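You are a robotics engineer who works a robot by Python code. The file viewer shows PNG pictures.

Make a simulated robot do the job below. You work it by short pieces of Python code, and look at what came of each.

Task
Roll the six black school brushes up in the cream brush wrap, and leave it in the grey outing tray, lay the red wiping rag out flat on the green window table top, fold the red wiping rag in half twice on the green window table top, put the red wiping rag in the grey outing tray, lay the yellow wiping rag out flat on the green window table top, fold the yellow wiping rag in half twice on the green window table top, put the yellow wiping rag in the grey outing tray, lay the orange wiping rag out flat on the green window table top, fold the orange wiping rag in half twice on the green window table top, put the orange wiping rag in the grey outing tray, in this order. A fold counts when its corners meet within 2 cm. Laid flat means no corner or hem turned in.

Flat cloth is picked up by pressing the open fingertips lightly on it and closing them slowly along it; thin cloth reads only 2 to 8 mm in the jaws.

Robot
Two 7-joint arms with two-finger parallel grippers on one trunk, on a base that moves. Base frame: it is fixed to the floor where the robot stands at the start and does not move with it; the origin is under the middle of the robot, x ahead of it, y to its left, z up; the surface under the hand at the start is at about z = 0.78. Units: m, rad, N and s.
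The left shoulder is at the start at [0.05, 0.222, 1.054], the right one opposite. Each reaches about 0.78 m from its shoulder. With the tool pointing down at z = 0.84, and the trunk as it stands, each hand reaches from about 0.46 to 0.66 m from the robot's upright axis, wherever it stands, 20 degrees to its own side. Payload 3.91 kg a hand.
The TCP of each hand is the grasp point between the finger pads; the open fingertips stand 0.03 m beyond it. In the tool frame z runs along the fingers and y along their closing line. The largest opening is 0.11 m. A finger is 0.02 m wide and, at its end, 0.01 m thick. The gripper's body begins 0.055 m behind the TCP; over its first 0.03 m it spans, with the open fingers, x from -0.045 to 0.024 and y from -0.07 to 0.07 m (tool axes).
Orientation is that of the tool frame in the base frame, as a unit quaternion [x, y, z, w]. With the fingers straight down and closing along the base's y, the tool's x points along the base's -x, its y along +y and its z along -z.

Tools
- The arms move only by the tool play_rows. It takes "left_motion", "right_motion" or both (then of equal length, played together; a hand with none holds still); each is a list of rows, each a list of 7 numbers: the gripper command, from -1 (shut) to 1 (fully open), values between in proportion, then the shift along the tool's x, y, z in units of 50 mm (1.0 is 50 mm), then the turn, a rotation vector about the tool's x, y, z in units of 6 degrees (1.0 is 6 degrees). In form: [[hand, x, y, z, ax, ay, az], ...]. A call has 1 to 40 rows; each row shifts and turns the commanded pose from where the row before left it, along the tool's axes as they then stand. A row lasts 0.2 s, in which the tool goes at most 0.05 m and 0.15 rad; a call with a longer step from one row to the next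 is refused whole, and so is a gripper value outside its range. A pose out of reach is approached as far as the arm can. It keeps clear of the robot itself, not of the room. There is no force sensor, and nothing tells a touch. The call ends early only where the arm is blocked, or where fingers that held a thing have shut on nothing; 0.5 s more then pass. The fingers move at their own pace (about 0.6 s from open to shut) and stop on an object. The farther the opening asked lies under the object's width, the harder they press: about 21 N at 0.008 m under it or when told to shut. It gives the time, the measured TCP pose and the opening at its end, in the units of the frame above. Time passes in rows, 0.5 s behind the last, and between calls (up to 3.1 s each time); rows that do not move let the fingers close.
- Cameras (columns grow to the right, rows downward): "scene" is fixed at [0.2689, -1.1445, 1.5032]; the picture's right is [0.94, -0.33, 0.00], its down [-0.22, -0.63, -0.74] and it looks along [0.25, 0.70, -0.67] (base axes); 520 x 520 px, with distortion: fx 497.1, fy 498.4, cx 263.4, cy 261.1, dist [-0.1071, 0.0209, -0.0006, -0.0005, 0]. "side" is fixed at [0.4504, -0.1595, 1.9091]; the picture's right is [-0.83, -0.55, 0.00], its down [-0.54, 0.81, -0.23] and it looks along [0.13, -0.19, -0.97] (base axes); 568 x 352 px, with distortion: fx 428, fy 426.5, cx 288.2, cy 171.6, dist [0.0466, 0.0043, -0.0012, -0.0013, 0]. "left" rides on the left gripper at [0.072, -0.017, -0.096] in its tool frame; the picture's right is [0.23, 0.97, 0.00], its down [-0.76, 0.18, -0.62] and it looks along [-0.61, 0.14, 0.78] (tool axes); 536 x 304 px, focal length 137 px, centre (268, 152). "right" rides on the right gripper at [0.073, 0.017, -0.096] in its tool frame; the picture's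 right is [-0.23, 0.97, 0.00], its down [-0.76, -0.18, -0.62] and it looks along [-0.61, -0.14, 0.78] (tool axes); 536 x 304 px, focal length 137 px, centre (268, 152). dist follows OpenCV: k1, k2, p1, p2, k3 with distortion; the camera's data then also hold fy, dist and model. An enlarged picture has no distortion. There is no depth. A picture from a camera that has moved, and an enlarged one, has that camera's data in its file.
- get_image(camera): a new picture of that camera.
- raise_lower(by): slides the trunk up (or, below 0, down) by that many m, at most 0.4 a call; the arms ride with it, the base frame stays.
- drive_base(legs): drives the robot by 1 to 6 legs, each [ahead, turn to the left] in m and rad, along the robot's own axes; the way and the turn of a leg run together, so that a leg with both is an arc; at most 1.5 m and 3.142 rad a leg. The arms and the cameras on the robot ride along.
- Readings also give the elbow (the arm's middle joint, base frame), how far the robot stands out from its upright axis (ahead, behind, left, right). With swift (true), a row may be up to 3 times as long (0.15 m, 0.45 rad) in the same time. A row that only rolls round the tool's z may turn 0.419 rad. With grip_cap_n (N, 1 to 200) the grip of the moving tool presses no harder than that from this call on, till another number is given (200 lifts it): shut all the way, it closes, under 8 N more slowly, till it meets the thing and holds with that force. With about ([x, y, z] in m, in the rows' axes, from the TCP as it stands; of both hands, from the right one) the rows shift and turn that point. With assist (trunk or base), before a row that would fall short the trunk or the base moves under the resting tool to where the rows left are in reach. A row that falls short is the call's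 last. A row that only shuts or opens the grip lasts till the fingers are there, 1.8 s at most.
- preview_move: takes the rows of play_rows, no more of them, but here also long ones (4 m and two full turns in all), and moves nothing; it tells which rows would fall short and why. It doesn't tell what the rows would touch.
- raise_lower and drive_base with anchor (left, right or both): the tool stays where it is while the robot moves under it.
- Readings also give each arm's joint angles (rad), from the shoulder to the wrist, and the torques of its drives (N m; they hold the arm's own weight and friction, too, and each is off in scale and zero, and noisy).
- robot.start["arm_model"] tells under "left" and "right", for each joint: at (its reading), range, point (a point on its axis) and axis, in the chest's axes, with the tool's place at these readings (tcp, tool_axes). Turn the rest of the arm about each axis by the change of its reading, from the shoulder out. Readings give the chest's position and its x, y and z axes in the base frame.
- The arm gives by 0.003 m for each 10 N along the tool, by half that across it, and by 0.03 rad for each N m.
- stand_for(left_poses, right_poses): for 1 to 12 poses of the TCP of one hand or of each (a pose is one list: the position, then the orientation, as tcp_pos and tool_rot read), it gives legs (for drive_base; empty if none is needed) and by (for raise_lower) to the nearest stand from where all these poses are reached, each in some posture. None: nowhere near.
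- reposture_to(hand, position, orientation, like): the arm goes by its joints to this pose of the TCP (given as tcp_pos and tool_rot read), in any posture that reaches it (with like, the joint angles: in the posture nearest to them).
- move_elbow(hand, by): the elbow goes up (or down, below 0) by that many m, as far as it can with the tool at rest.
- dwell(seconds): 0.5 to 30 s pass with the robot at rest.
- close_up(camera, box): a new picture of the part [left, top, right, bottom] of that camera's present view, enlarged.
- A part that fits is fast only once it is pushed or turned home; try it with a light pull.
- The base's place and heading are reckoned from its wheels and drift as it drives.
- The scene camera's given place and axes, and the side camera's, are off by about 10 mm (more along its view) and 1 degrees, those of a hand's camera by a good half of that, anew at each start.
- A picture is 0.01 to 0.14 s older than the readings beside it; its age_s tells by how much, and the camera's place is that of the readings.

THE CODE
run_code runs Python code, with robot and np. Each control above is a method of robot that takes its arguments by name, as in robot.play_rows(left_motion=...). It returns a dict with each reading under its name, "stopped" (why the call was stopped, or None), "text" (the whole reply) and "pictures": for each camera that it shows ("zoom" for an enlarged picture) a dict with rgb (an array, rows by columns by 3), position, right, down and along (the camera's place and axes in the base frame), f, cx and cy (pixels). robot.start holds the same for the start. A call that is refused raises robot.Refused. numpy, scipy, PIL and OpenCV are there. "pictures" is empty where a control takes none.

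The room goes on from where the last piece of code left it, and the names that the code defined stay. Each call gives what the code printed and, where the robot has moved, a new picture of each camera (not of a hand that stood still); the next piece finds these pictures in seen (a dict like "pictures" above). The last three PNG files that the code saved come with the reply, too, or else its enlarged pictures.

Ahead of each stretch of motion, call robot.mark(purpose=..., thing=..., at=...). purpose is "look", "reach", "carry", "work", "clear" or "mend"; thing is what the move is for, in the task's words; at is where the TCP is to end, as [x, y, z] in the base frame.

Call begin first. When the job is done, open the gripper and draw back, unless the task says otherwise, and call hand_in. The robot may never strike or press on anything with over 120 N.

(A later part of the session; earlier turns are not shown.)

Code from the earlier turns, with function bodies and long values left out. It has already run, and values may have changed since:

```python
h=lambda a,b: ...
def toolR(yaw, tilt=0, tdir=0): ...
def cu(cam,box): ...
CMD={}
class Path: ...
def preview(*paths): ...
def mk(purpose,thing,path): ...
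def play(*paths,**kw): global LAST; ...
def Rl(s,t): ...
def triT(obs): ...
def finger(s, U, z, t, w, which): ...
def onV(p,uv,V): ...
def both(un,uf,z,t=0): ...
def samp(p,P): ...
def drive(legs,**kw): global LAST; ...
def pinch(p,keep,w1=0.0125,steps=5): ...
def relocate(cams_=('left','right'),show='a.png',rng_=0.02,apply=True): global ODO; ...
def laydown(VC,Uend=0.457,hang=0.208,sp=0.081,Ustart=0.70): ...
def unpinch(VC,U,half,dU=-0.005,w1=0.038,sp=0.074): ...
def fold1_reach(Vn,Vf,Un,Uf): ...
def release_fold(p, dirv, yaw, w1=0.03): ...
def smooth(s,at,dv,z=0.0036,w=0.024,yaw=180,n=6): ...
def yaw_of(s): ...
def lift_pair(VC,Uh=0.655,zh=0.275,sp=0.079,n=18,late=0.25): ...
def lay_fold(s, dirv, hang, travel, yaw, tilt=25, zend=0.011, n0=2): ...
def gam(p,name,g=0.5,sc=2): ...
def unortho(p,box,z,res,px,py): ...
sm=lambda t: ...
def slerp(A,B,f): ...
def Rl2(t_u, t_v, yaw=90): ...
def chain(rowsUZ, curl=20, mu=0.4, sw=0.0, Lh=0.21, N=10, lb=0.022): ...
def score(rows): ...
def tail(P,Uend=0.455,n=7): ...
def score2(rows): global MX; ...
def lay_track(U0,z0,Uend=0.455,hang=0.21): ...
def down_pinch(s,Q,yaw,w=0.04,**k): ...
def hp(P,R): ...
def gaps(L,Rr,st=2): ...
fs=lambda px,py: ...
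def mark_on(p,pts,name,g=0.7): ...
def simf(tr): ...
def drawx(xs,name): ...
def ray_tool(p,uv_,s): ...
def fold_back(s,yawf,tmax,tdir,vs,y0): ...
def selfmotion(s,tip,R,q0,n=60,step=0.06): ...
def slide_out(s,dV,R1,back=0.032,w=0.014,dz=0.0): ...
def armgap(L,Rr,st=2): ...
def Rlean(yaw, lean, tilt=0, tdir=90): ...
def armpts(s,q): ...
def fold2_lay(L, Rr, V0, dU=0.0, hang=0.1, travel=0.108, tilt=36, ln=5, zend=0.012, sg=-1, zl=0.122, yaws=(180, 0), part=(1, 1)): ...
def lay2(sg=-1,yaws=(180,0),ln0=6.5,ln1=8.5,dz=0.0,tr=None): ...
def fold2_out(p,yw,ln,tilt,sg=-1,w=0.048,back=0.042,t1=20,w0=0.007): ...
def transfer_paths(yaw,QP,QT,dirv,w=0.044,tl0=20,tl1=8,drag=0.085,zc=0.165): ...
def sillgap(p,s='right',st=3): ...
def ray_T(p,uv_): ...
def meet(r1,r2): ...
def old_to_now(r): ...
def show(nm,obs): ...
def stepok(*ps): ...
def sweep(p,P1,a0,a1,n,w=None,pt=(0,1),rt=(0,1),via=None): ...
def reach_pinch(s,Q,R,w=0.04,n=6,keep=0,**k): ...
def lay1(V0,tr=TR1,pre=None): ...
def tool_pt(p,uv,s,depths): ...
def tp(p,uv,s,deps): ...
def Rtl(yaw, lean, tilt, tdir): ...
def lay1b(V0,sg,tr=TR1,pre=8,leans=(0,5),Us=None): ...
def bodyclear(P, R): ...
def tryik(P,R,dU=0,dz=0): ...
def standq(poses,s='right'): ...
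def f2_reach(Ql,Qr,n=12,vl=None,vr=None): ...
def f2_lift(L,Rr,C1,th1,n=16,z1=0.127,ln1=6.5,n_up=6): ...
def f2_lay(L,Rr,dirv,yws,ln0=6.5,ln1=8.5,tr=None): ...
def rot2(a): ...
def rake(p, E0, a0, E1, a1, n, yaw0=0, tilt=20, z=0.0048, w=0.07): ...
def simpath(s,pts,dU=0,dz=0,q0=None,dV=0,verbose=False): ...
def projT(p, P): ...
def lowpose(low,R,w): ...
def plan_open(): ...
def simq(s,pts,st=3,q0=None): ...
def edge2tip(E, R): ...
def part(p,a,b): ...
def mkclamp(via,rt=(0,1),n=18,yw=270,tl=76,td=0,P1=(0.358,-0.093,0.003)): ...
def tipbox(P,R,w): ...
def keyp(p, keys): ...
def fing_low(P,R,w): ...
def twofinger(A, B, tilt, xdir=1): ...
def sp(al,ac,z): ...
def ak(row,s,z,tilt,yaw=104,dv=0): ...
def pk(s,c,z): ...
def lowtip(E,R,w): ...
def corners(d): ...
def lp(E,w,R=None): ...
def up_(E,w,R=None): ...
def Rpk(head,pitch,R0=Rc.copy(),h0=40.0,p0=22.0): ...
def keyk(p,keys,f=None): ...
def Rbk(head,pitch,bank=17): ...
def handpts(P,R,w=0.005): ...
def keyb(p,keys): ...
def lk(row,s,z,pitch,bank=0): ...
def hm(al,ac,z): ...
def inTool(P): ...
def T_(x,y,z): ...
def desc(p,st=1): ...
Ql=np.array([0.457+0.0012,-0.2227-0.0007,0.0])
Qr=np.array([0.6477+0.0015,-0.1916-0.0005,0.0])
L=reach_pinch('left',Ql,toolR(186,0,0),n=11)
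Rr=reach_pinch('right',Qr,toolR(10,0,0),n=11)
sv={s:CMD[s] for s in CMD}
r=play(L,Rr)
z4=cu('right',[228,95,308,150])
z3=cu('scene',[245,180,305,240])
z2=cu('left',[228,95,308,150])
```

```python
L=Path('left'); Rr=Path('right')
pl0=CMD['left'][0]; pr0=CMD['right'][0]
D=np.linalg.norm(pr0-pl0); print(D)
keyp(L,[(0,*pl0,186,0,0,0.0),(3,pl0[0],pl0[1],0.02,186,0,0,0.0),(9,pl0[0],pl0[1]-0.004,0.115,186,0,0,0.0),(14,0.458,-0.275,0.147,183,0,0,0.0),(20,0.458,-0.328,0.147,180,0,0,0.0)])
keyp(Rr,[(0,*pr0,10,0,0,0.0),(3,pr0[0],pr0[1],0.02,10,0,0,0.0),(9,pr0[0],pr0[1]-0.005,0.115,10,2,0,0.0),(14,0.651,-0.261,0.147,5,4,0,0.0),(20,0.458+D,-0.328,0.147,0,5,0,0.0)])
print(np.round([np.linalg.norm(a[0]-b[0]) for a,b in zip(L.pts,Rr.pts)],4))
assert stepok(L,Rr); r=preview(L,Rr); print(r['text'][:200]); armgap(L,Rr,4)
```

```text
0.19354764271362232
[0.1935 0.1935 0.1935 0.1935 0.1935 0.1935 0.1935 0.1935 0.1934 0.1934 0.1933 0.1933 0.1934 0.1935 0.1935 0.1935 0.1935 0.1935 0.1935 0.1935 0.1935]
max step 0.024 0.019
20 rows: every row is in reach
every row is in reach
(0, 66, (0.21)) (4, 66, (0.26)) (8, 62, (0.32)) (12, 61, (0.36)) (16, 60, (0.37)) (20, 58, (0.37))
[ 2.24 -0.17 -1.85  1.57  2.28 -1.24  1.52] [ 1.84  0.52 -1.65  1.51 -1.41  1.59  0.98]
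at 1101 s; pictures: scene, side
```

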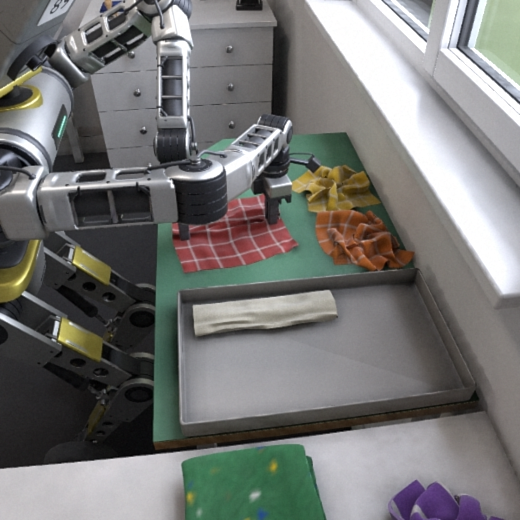

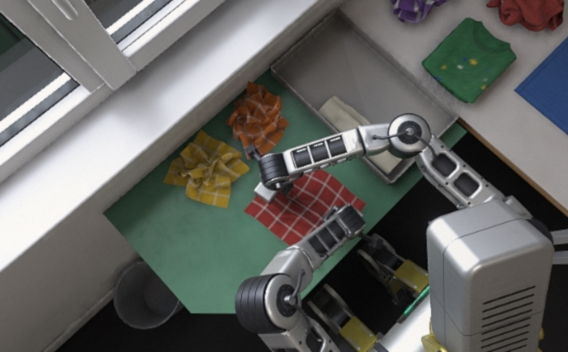

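```python
mk('work','red wiping rag',Rr)
r=play(L,Rr)
z3=cu('scene',[150,150,310,310]); gam(z3,'a.png',0.7,2)
z2=cu('left',[168,30,368,143]); gam(z2,'b.png',0.7,2)
z4=cu('right',[168,30,368,143]); gam(z4,'c.png',0.7,2)
```

```text
left tip [ 0.4562 -0.3274  0.1477] err mm [-1.8  0.6  0.7] rot err [-0.4  0.1  0.2] w 0.0022 q [ 2.24 -0.17 -1.85  1.58  2.28 -1.24  1.53] tq [8.66, 4.87, 4.5, -3.39]
right tip [ 0.6501 -0.3274  0.146 ] err mm [-1.5  0.6 -1. ] rot err [-0.2 -0.1  0.1] w 0.0025 q [ 1.85  0.52 -1.66  1.52 -1.41  1.58  0.99] tq [14.35, -0.4, 6.09, -1.06]
at 1106 s; pictures: scene, right, left, side, a.png, b.png, c.png
```

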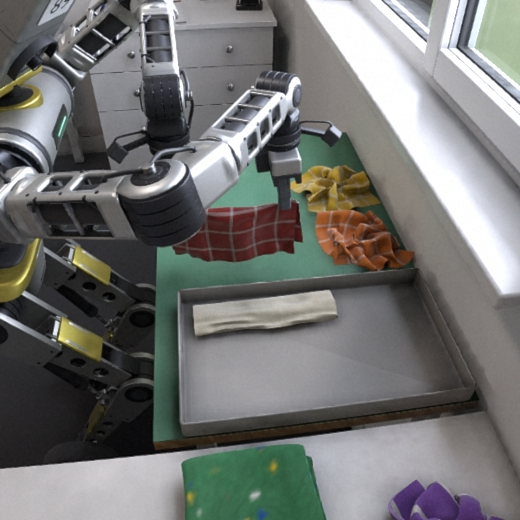

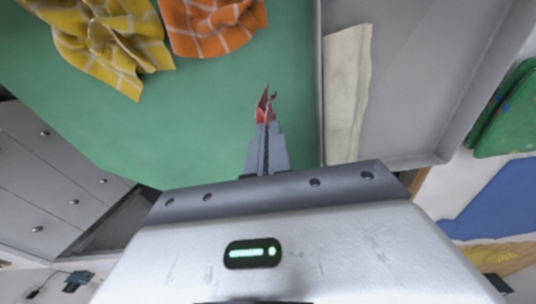

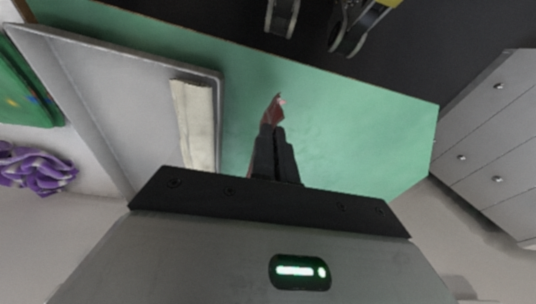

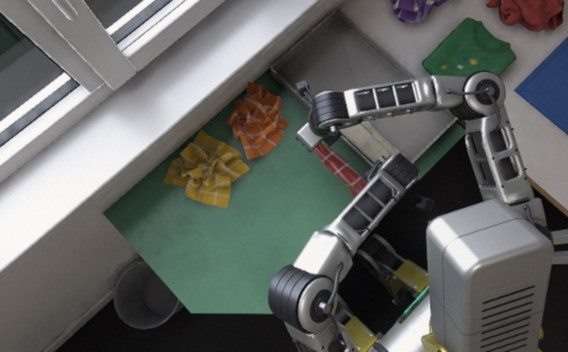

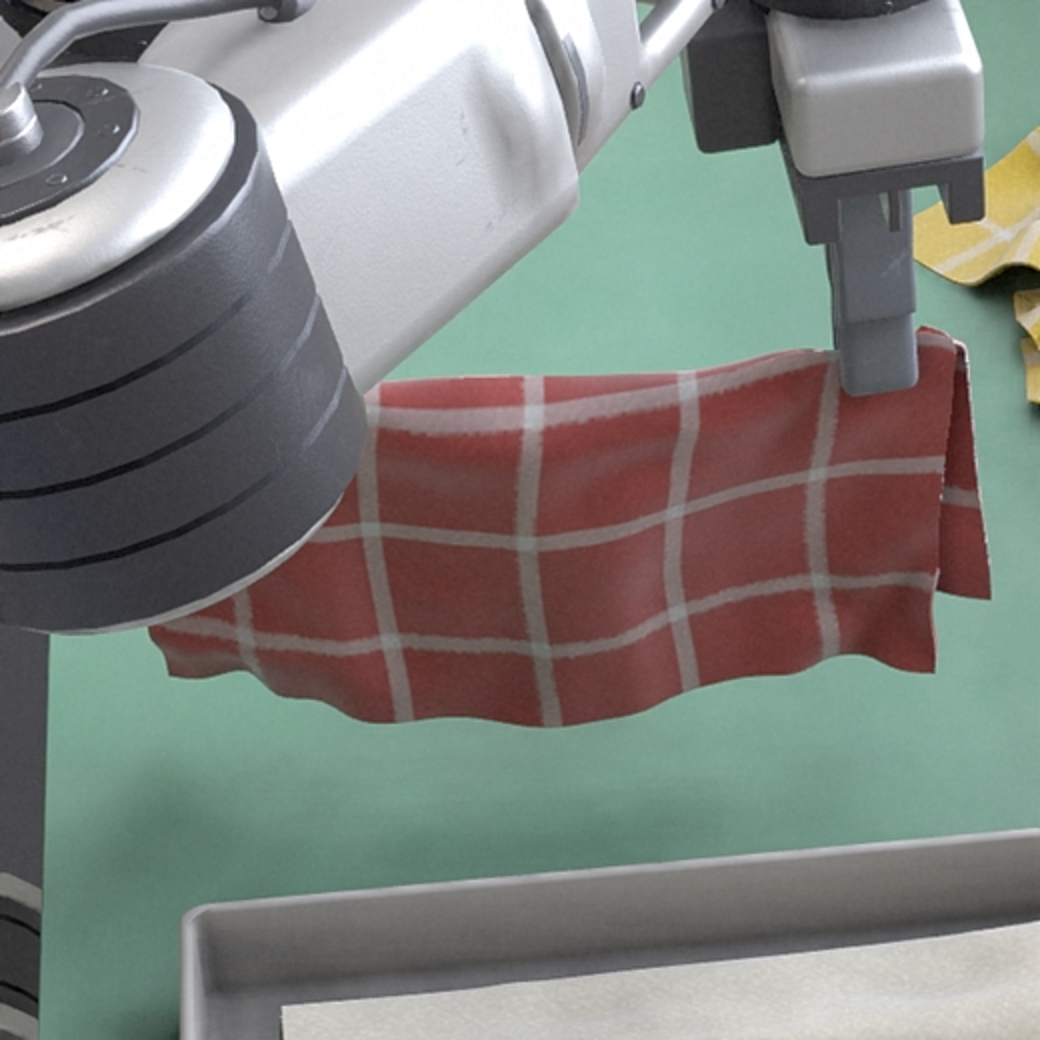

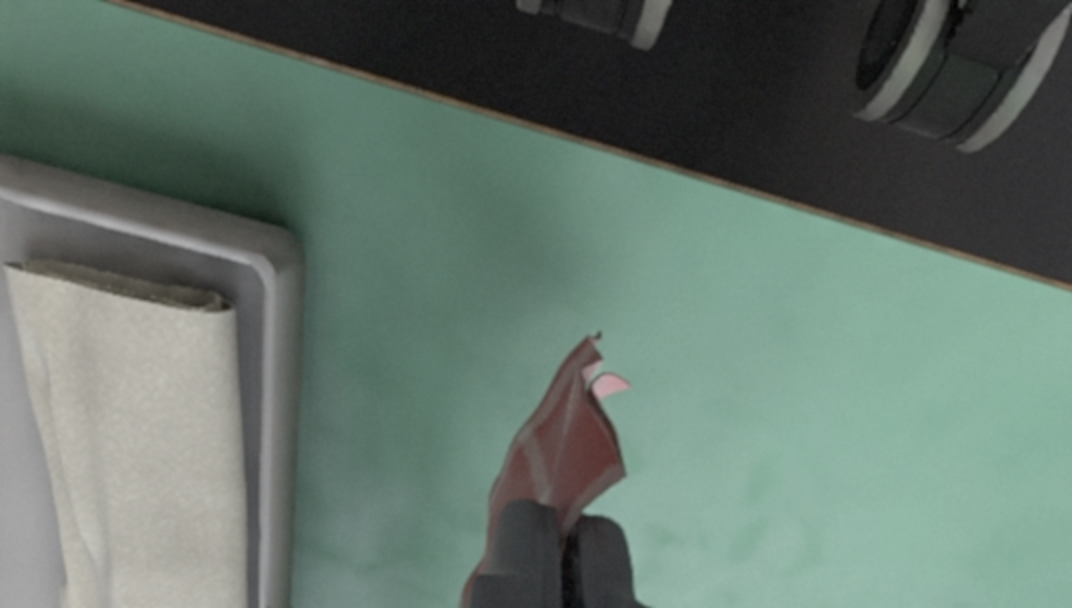

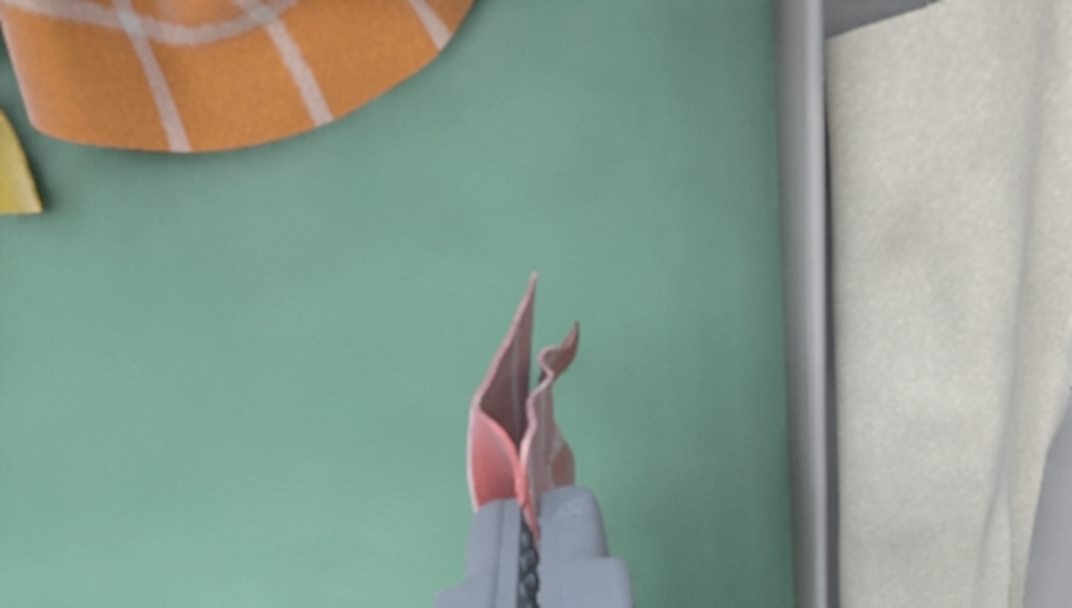

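```python
a=triT([(z3,h(991,599)),(z4,h(534,272))]); b=triT([(z3,h(934,673)),(z4,h(577,322))])
print('c3',a,'c4',b,np.round((a[0]-b[0])*1000,1))
for uv in [(600,333),(630,385)]:
    print(triT([(z3,h(170,676)),(z2,h(*uv))]))
z2b=cu('left',[258,80,308,135]); gam(z2b,'a.png',0.6,2)
z4b=cu('right',[243,75,293,130]); gam(z4b,'b.png',0.6,2)
z3b=cu('scene',[262,192,322,262]); gam(z3b,'c.png',0.6,2)
```

```text
c3 (array([ 0.6891, -0.3316,  0.0585]), array([0.0004, 0.0004])) c4 (array([ 0.6709, -0.3406,  0.0384]), array([0.0006, 0.0006])) [18.2  9.  20.1]
(array([ 0.4406, -0.3136,  0.0374]), array([0.0007, 0.0007]))
(array([ 0.4469, -0.3023,  0.0327]), array([0.0075, 0.0075]))
at 1106 s; pictures: a.png, b.png, c.png
```

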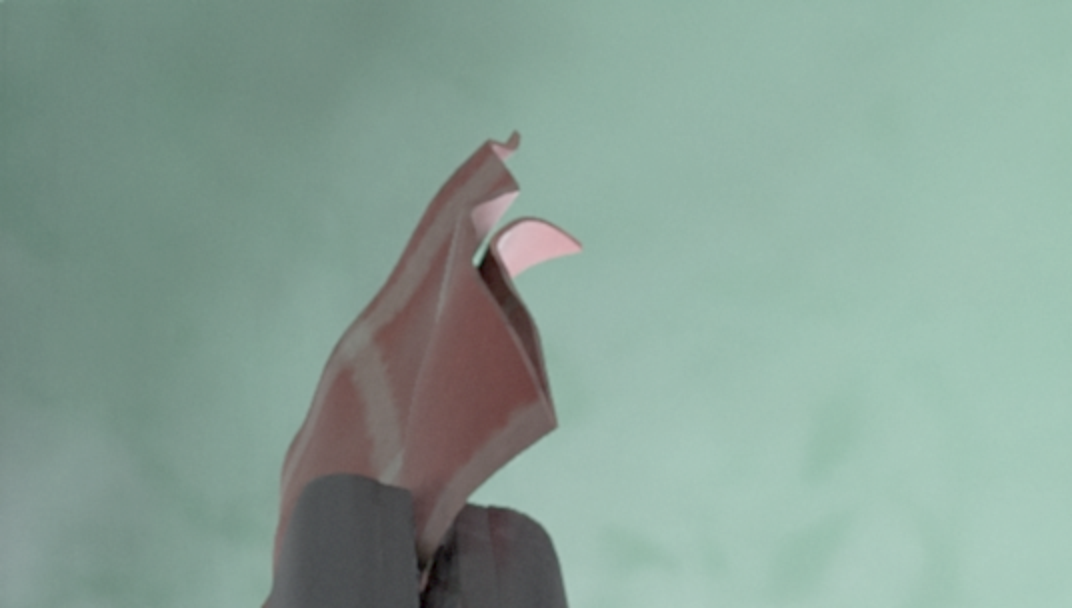

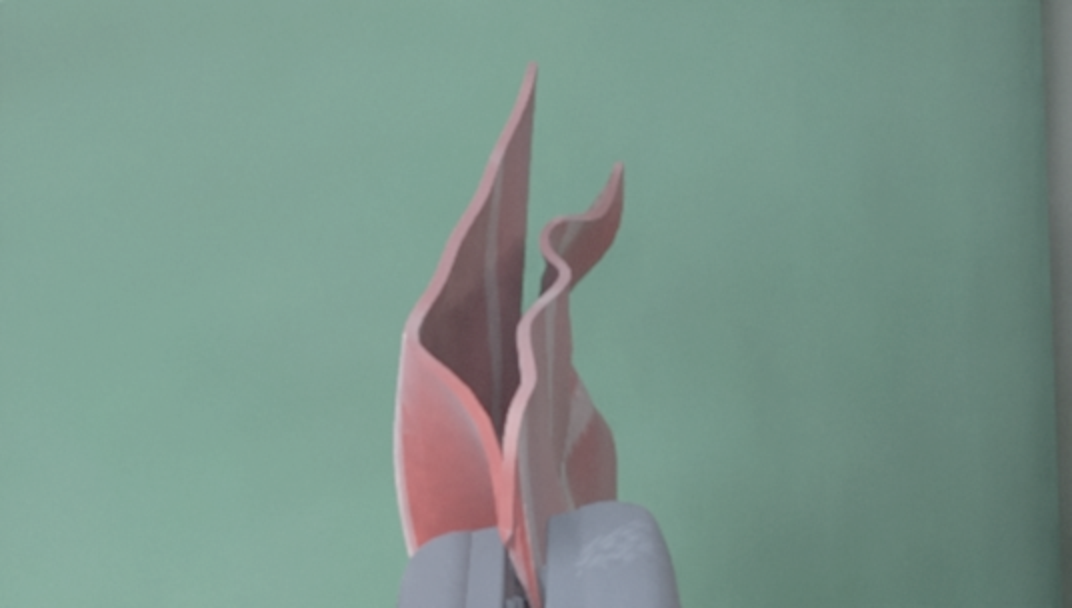

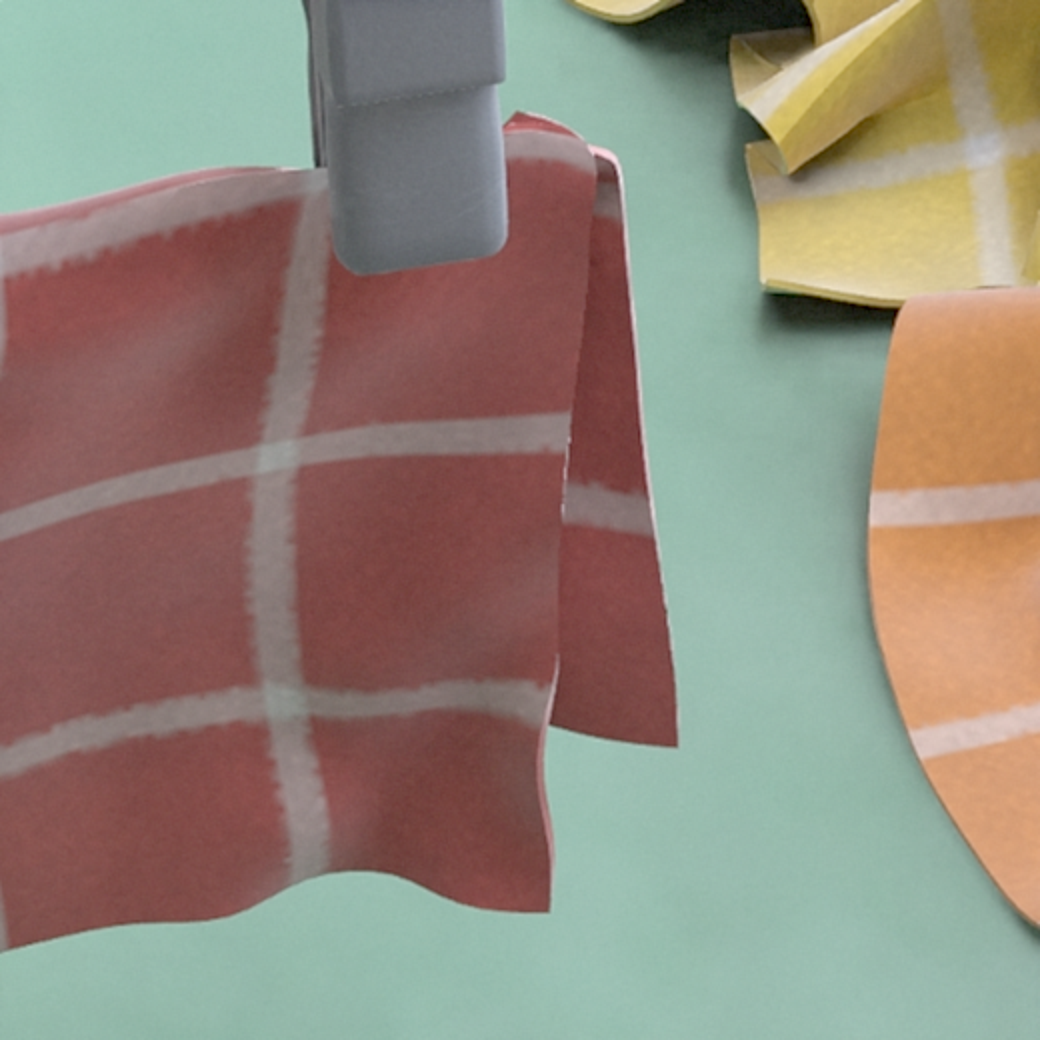

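```python
for nm,a,b in [('shoulder',(612,152),(410,335)),('apexhem',(520,112),(510,520)),('rtop',(592,150),(510,420)),('L5',(650,512),(490,185)),('R2',(570,432),(560,275)),('R1',(555,700),(545,235))]:
    X,e=triT([(z3b,h(*a)),(z4b,h(*b))]); print(nm,np.round(X,4),np.round(e*1000,1))
z5=cu('side',[290,115,380,205]); gam(z5,'a.png',0.6,2)
z4c=cu('right',[253,100,283,135]); gam(z4c,'b.png',0.6,2)
```

```text
shoulder [ 0.6783 -0.3203  0.147 ] [0.5 0.5]
apexhem [ 0.6646 -0.3268  0.1593] [0.1 0.1]
rtop [ 0.6726 -0.3287  0.1547] [0.8 0.8]
L5 [ 0.6827 -0.3265  0.0948] [2. 2.]
R2 [ 0.6727 -0.3323  0.1127] [0.6 0.6]
R1 [ 0.6709 -0.3299  0.0673] [2.3 2.3]
at 1106 s; pictures: a.png, b.png
```

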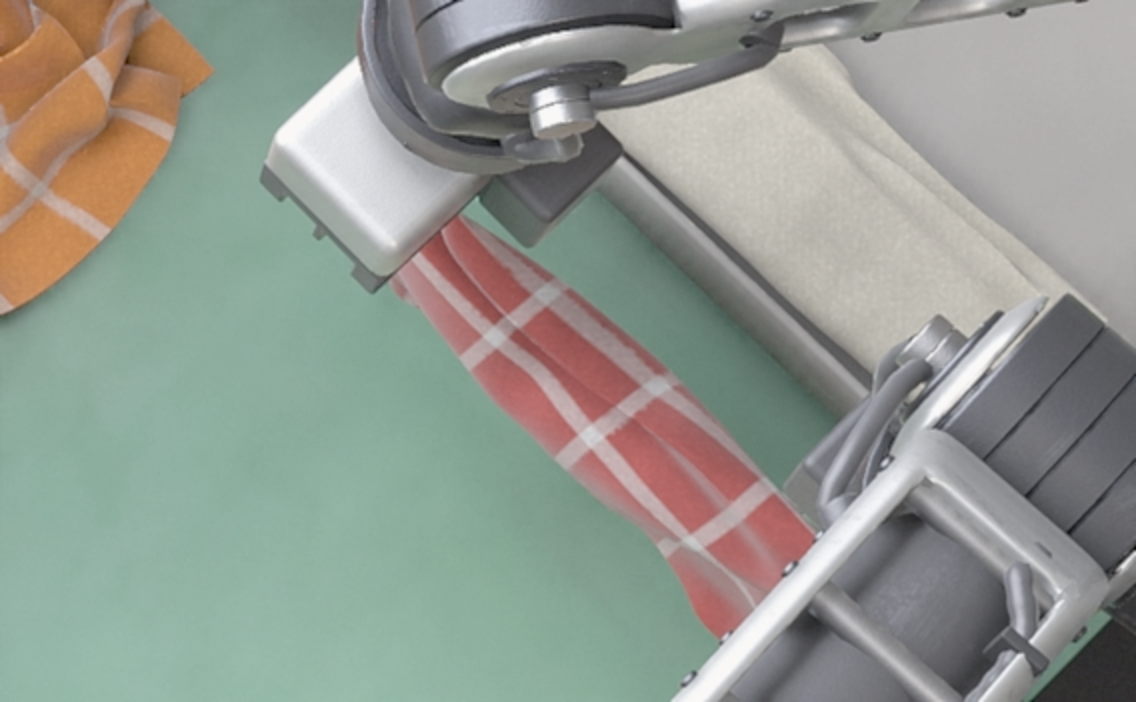

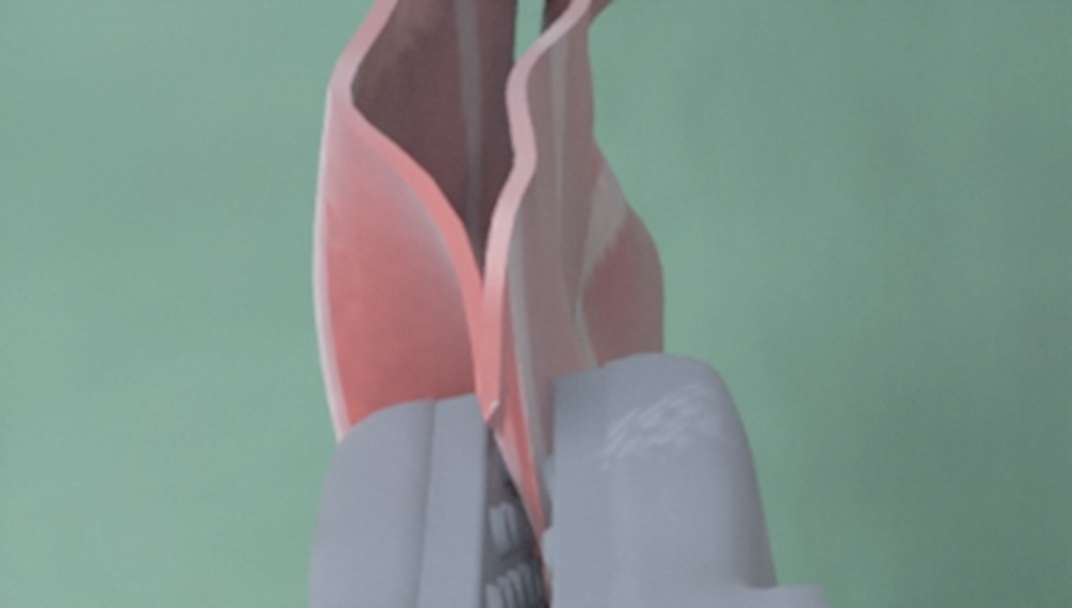

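```python
L=Path('left'); Rr=Path('right')
pl0=CMD['left'][0]; pr0=CMD['right'][0]
sv={s:CMD[s] for s in CMD}
o=lay1b(-0.328,1); RL=o[0].pts[-1][1]; RR=o[1].pts[-1][1]
L.to(pl0+[-0.0025,0,0],RL,0.0,n=6); Rr.to(pr0+[0.0025,0,0],RR,0.0,n=6)
assert stepok(L,Rr); r=preview(L,Rr); print(r['text'][:200]); armgap(L,Rr,2)
assert 'every row' in r['text']
mk('work','red wiping rag',Rr)
r=play(L,Rr)
z3=cu('scene',[150,150,310,310]); gam(z3,'a.png',0.7,2)
z5=cu('side',[290,115,380,205]); gam(z5,'b.png',0.6,2)
z4=cu('right',[198,60,338,143]); gam(z4,'c.png',0.7,2)
```

```text
max step 0.093 0.003
6 rows: every row is in reach
every row is in reach
(0, 58, (0.37)) (2, 61, (0.37)) (4, 61, (0.3)) (6, 61, (0.3))
[ 2.19  0.13 -1.87  1.92  2.1  -0.77  1.6 ] [ 1.91  0.24 -1.82  1.35 -1.51  1.82  1.02]
left tip [ 0.4547 -0.327   0.1474] err mm [-0.8  1.   0.4] rot err [ 0.2 -0.1 -0.1] w 0.0022 q [ 2.19  0.13 -1.87  1.93  2.1  -0.78  1.6 ] tq [9.27, 2.0, 5.34, -2.97]
right tip [ 0.6534 -0.3279  0.1462] err mm [-0.6  0.1 -0.8] rot err [-0.1  0.   0. ] w 0.0025 q [ 1.92  0.23 -1.85  1.36 -1.49  1.8   1.02] tq [14.97, 1.39, 5.65, -1.28]
at 1108 s; pictures: scene, right, left, side, a.png, b.png, c.png
```

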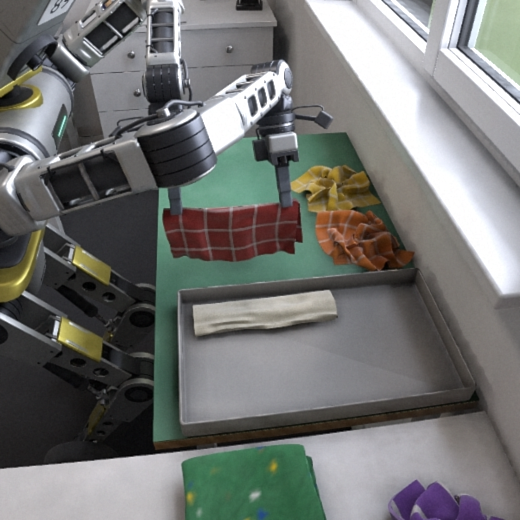

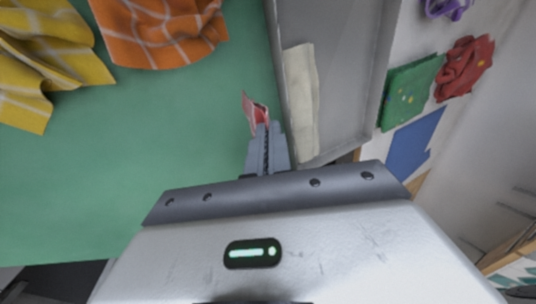

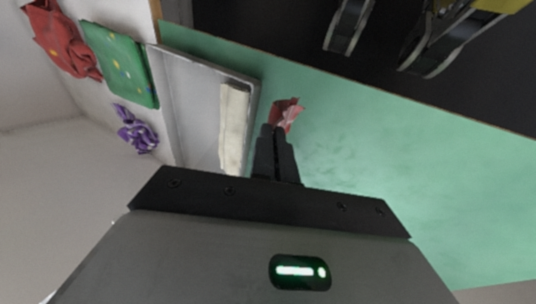

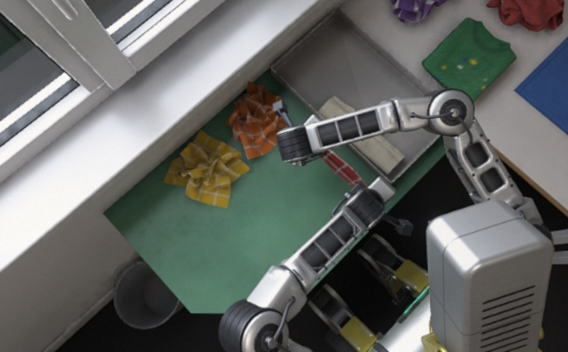

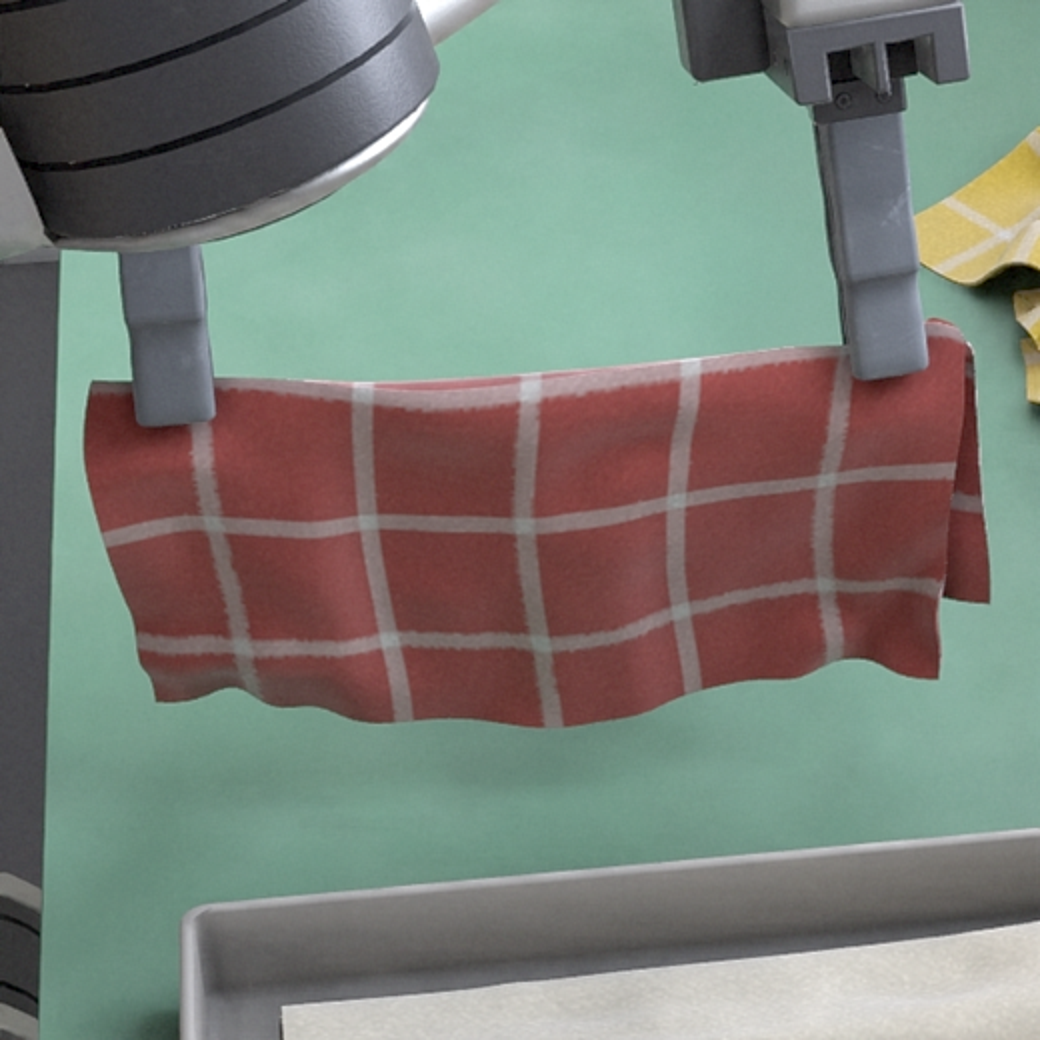

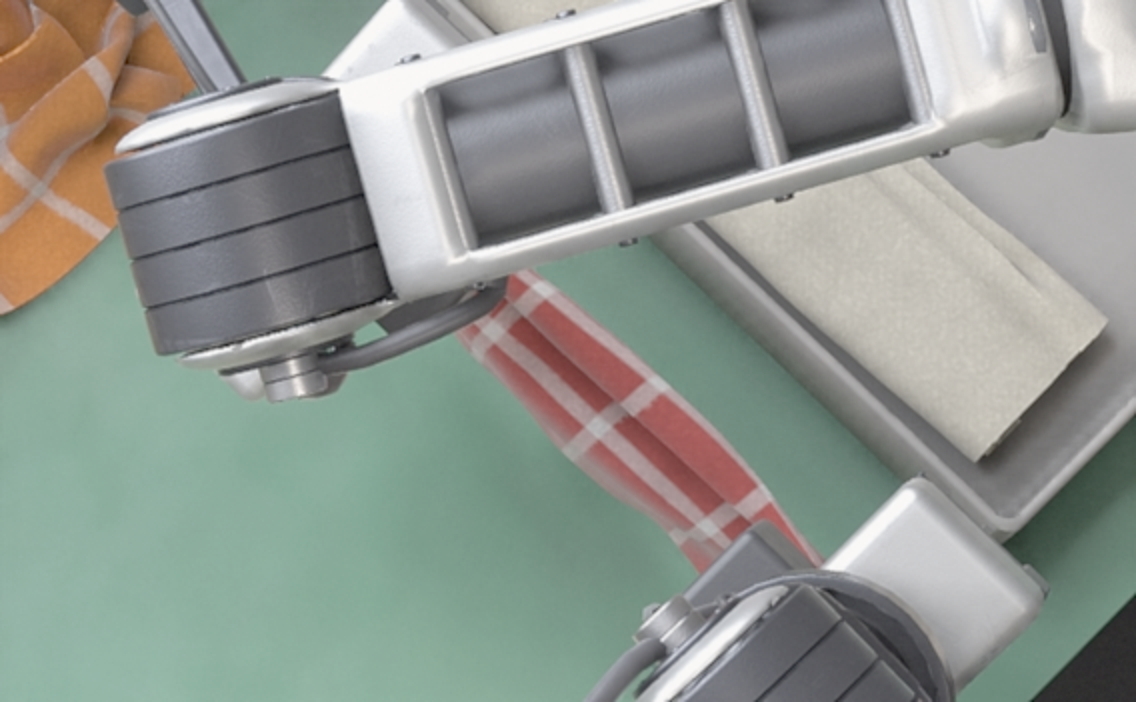

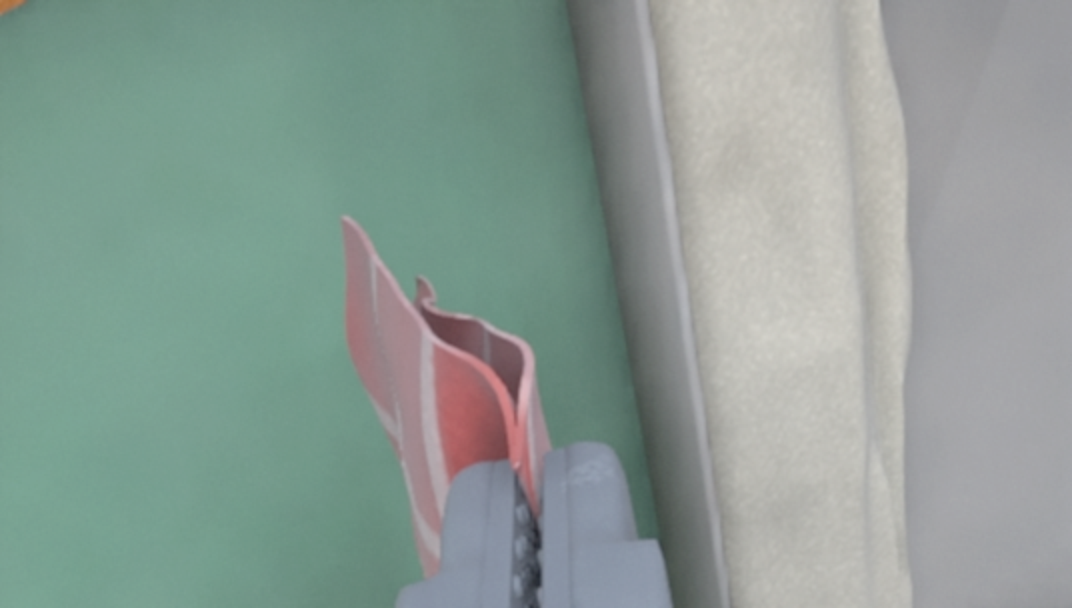

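```python
tr1=[(0.0,0.138),(0.0, 0.127), (0.006, 0.117), (0.02, 0.109), (0.036, 0.102), (0.052, 0.094), (0.066, 0.085), (0.079, 0.075), (0.091, 0.065), (0.103, 0.054), (0.114, 0.043), (0.125, 0.031), (0.135, 0.022), (0.143, 0.016), (0.149, 0.013),(0.152,0.012)]
L=Path('left'); Rr=Path('right')
pl0=CMD['left'][0]; pr0=CMD['right'][0]
for i,(dv,z) in enumerate(tr1):
    g=min(1,(i+1)/4); t=25+7*max(0,(i-8)/7)
    L.add(np.array([pl0[0]+0.0015*g,-0.328+dv,z]),Rtl(180,0,t,-90) if False else toolR(180,t,-90),0.0)
    from scipy.spatial.transform import Rotation as Rot
    Rr.add(np.array([pr0[0]-0.0015*g,-0.328+dv,z]),Rot.from_rotvec([-np.radians(t-25),0,0]).as_matrix()@RR,0.0)
desc(L,5); desc(Rr,5)
assert stepok(L,Rr); r=preview(L,Rr); print(r['text'][:200]); armgap(L,Rr,4)
```

```text
0 [ 0.456 -0.328  0.147] tilt 25 tdir -90 x [-1.  0. -0.] w 0.0
5 [ 0.457 -0.292  0.102] tilt 25 tdir -90 x [-1.  0. -0.] w 0.0
10 [ 0.457 -0.225  0.054] tilt 26 tdir -90 x [-1.  0. -0.] w 0.0
15 [ 0.457 -0.179  0.013] tilt 31 tdir -90 x [-1.  0. -0.] w 0.0
16 [ 0.457 -0.176  0.012] tilt 32 tdir -90 x [-1.  0. -0.] w 0.0
0 [ 0.654 -0.328  0.147] tilt 25 tdir -78 x [1.   0.04 0.08] w 0.0
5 [ 0.653 -0.292  0.102] tilt 25 tdir -78 x [1.   0.04 0.08] w 0.0
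10 [ 0.653 -0.225  0.054] tilt 26 tdir -79 x [1.   0.04 0.08] w 0.0
15 [ 0.653 -0.179  0.013] tilt 31 tdir -80 x [1.   0.04 0.07] w 0.0
16 [ 0.653 -0.176  0.012] tilt 32 tdir -81 x [1.   0.05 0.07] w 0.0
max step 0.017 0.018
16 rows: every row is in reach
every row is in reach
(0, 61, (0.3)) (4, 68, (0.26)) (8, 72, (0.29)) (12, 69, (0.24)) (16, 52, (0.16), 'X')
[ 2.05  0.57 -2.39  2.29  1.56 -0.35  1.54] [ 1.4  -0.36 -1.57  0.67 -2.09  1.91  0.96]
at 1108 s; pictures: scene, side
```

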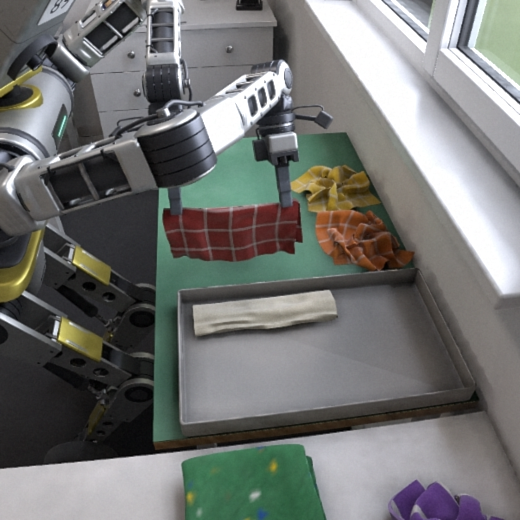

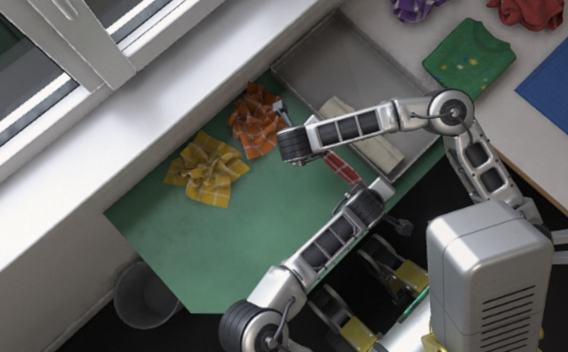

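```python
tr1=[(0.0,0.138),(0.0, 0.127), (0.006, 0.117), (0.02, 0.109), (0.036, 0.102), (0.052, 0.094), (0.066, 0.085), (0.079, 0.075), (0.091, 0.065), (0.103, 0.054), (0.114, 0.043), (0.125, 0.031), (0.135, 0.021), (0.142, 0.014), (0.146, 0.012)]
L=Path('left'); Rr=Path('right')
for i,(dv,z) in enumerate(tr1):
    g=min(1,(i+1)/4)
    L.add(np.array([pl0[0]+0.0005*g,-0.328+dv,z]),RL,0.0)
    Rr.add(np.array([pr0[0]-0.0025*g,-0.328+dv,z]),RR,0.0)
assert stepok(L,Rr); r=preview(L,Rr); print(r['text'][:200]); armgap(L,Rr,4)
assert 'every row' in r['text']
mk('work','red wiping rag',Rr)
r=play(L,Rr)
z3=cu('scene',[160,160,310,290]); gam(z3,'a.png',0.7,2)
z2=cu('left',[90,40,330,176]); gam(z2,'b.png',0.7,2)
z4=cu('right',[208,30,428,155]); gam(z4,'c.png',0.7,2)
```

```text
max step 0.0 0.018
15 rows: every row is in reach
every row is in reach
(0, 61, (0.3)) (4, 68, (0.26)) (8, 72, (0.29)) (12, 71, (0.24)) (15, 69, (0.23))
[ 2.09  0.45 -2.36  2.27  1.6  -0.44  1.63] [ 1.61 -0.28 -1.93  0.83 -1.57  1.67  1.07]
left tip [ 0.4543 -0.1808  0.0128] err mm [-1.7  1.2  0.8] rot err [ 0.3 -0.  -0.2] w 0.0022 q [ 1.97  0.55 -2.22  2.27  1.54 -0.6   1.63] tq [9.29, 0.4, 4.05, -0.4]
right tip [ 0.6504 -0.1814  0.0109] err mm [-1.1  0.6 -1.1] rot err [0. 0. 0.] w 0.0025 q [ 1.62 -0.28 -1.94  0.83 -1.55  1.66  1.07] tq [15.04, 0.77, 4.05, -1.23]
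at 1112 s; pictures: scene, right, left, side, a.png, b.png, c.png
```

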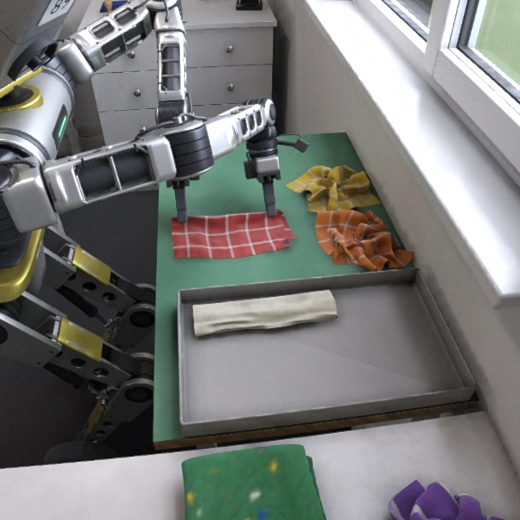

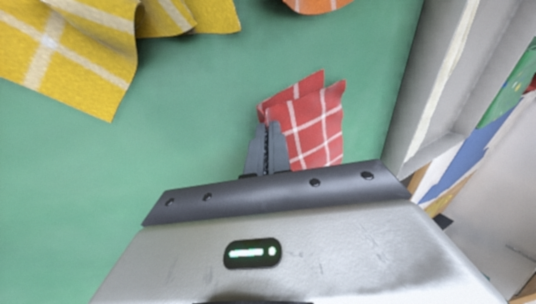

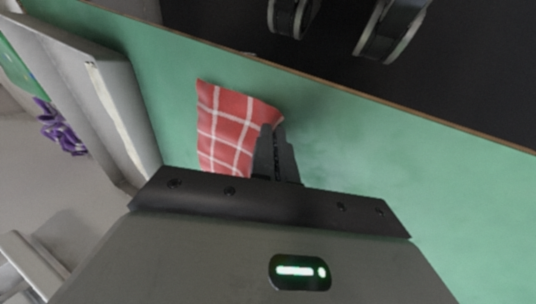

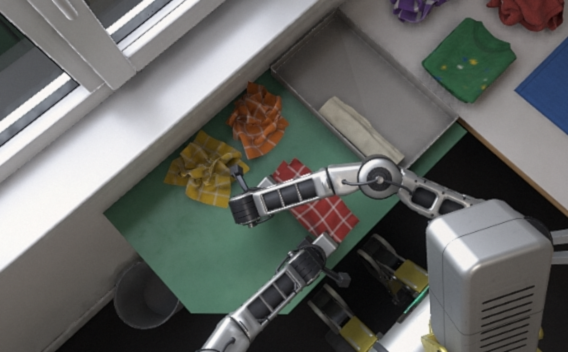

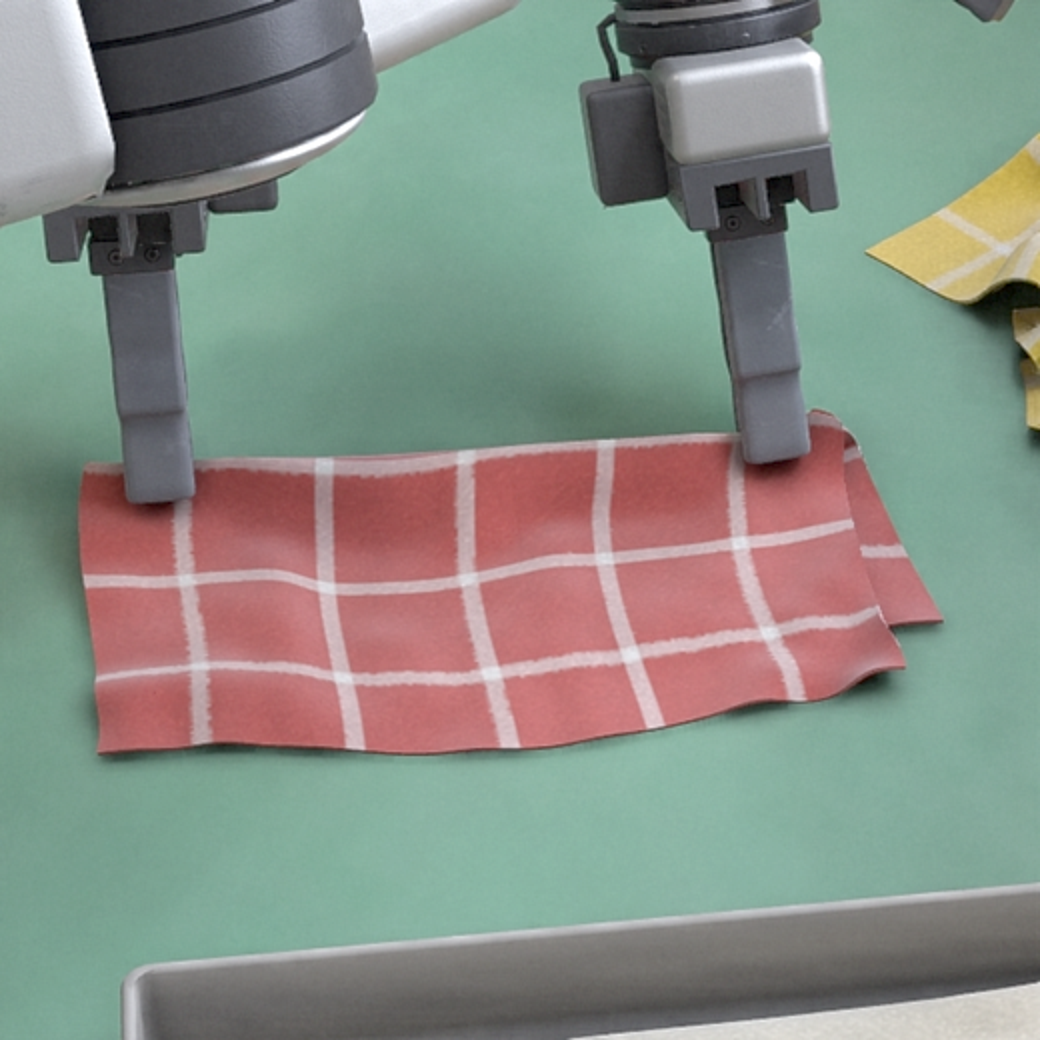

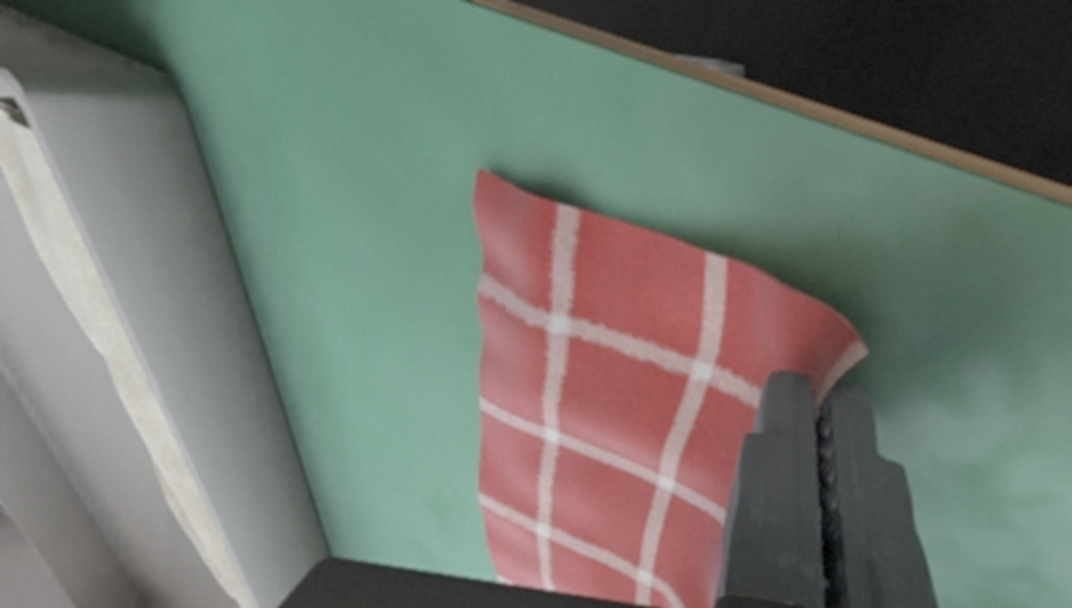

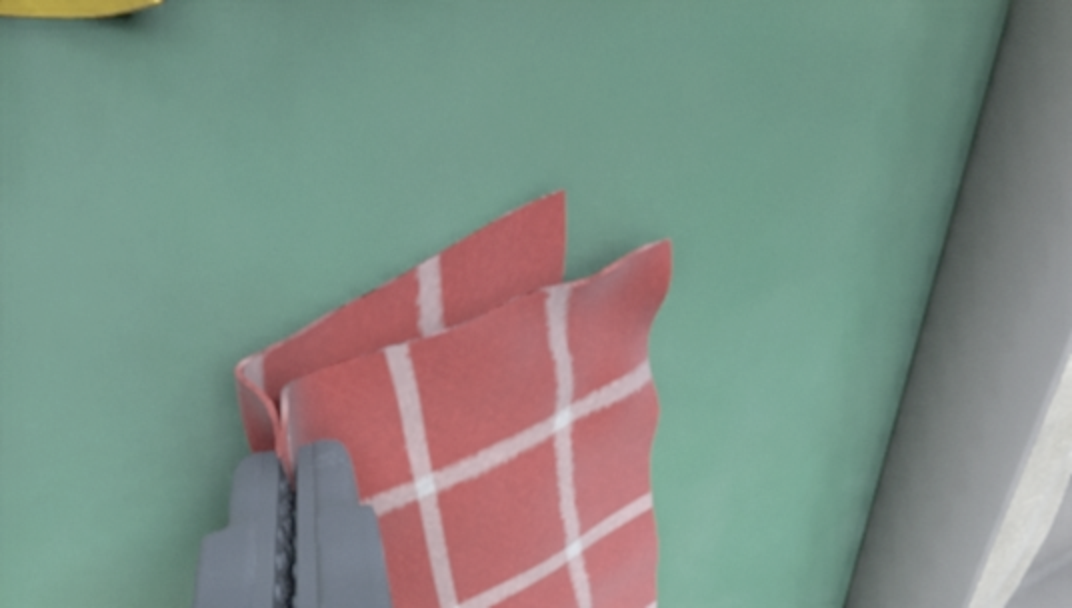

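```python
for nm,a,b in [('c3',(942,620),(563,191)),('c4',(905,666),(669,240)),('L5',(905,550),(428,260)),('sh',(860,450),(243,366)),('R2',(853,524),(398,345)),('R1',(880,613),(558,287))]:
    X,e=triT([(z3,h(*a)),(z4,h(*b))]); print(nm,np.round(X,4),np.round(e*1000,1))
print('c1',triT([(z3,h(99,753)),(z2,h(480,168))]))
z2b=cu('left',[188,70,298,133]); gam(z2b,'a.png',0.6,2)
z4b=cu('right',[243,88,303,128]); gam(z4b,'b.png',0.6,2)
z5=cu('side',[260,150,370,250]); gam(z5,'c.png',0.6,2)
```

```text
c3 [ 0.6913 -0.2613  0.0039] [0.3 0.3]
c4 [ 0.6749 -0.2875  0.01  ] [0.4 0.4]
L5 [ 0.686  -0.2254  0.0027] [0.2 0.2]
sh [ 0.6787 -0.1774  0.006 ] [0.7 0.7]
R2 [ 0.6712 -0.2138  0.0053] [0.1 0.1]
R1 [ 0.6721 -0.258   0.0059] [0.6 0.6]
c1 (array([ 0.4331, -0.2888,  0.0024]), array([0.0007, 0.0007]))
at 1112 s; pictures: a.png, b.png, c.png
```

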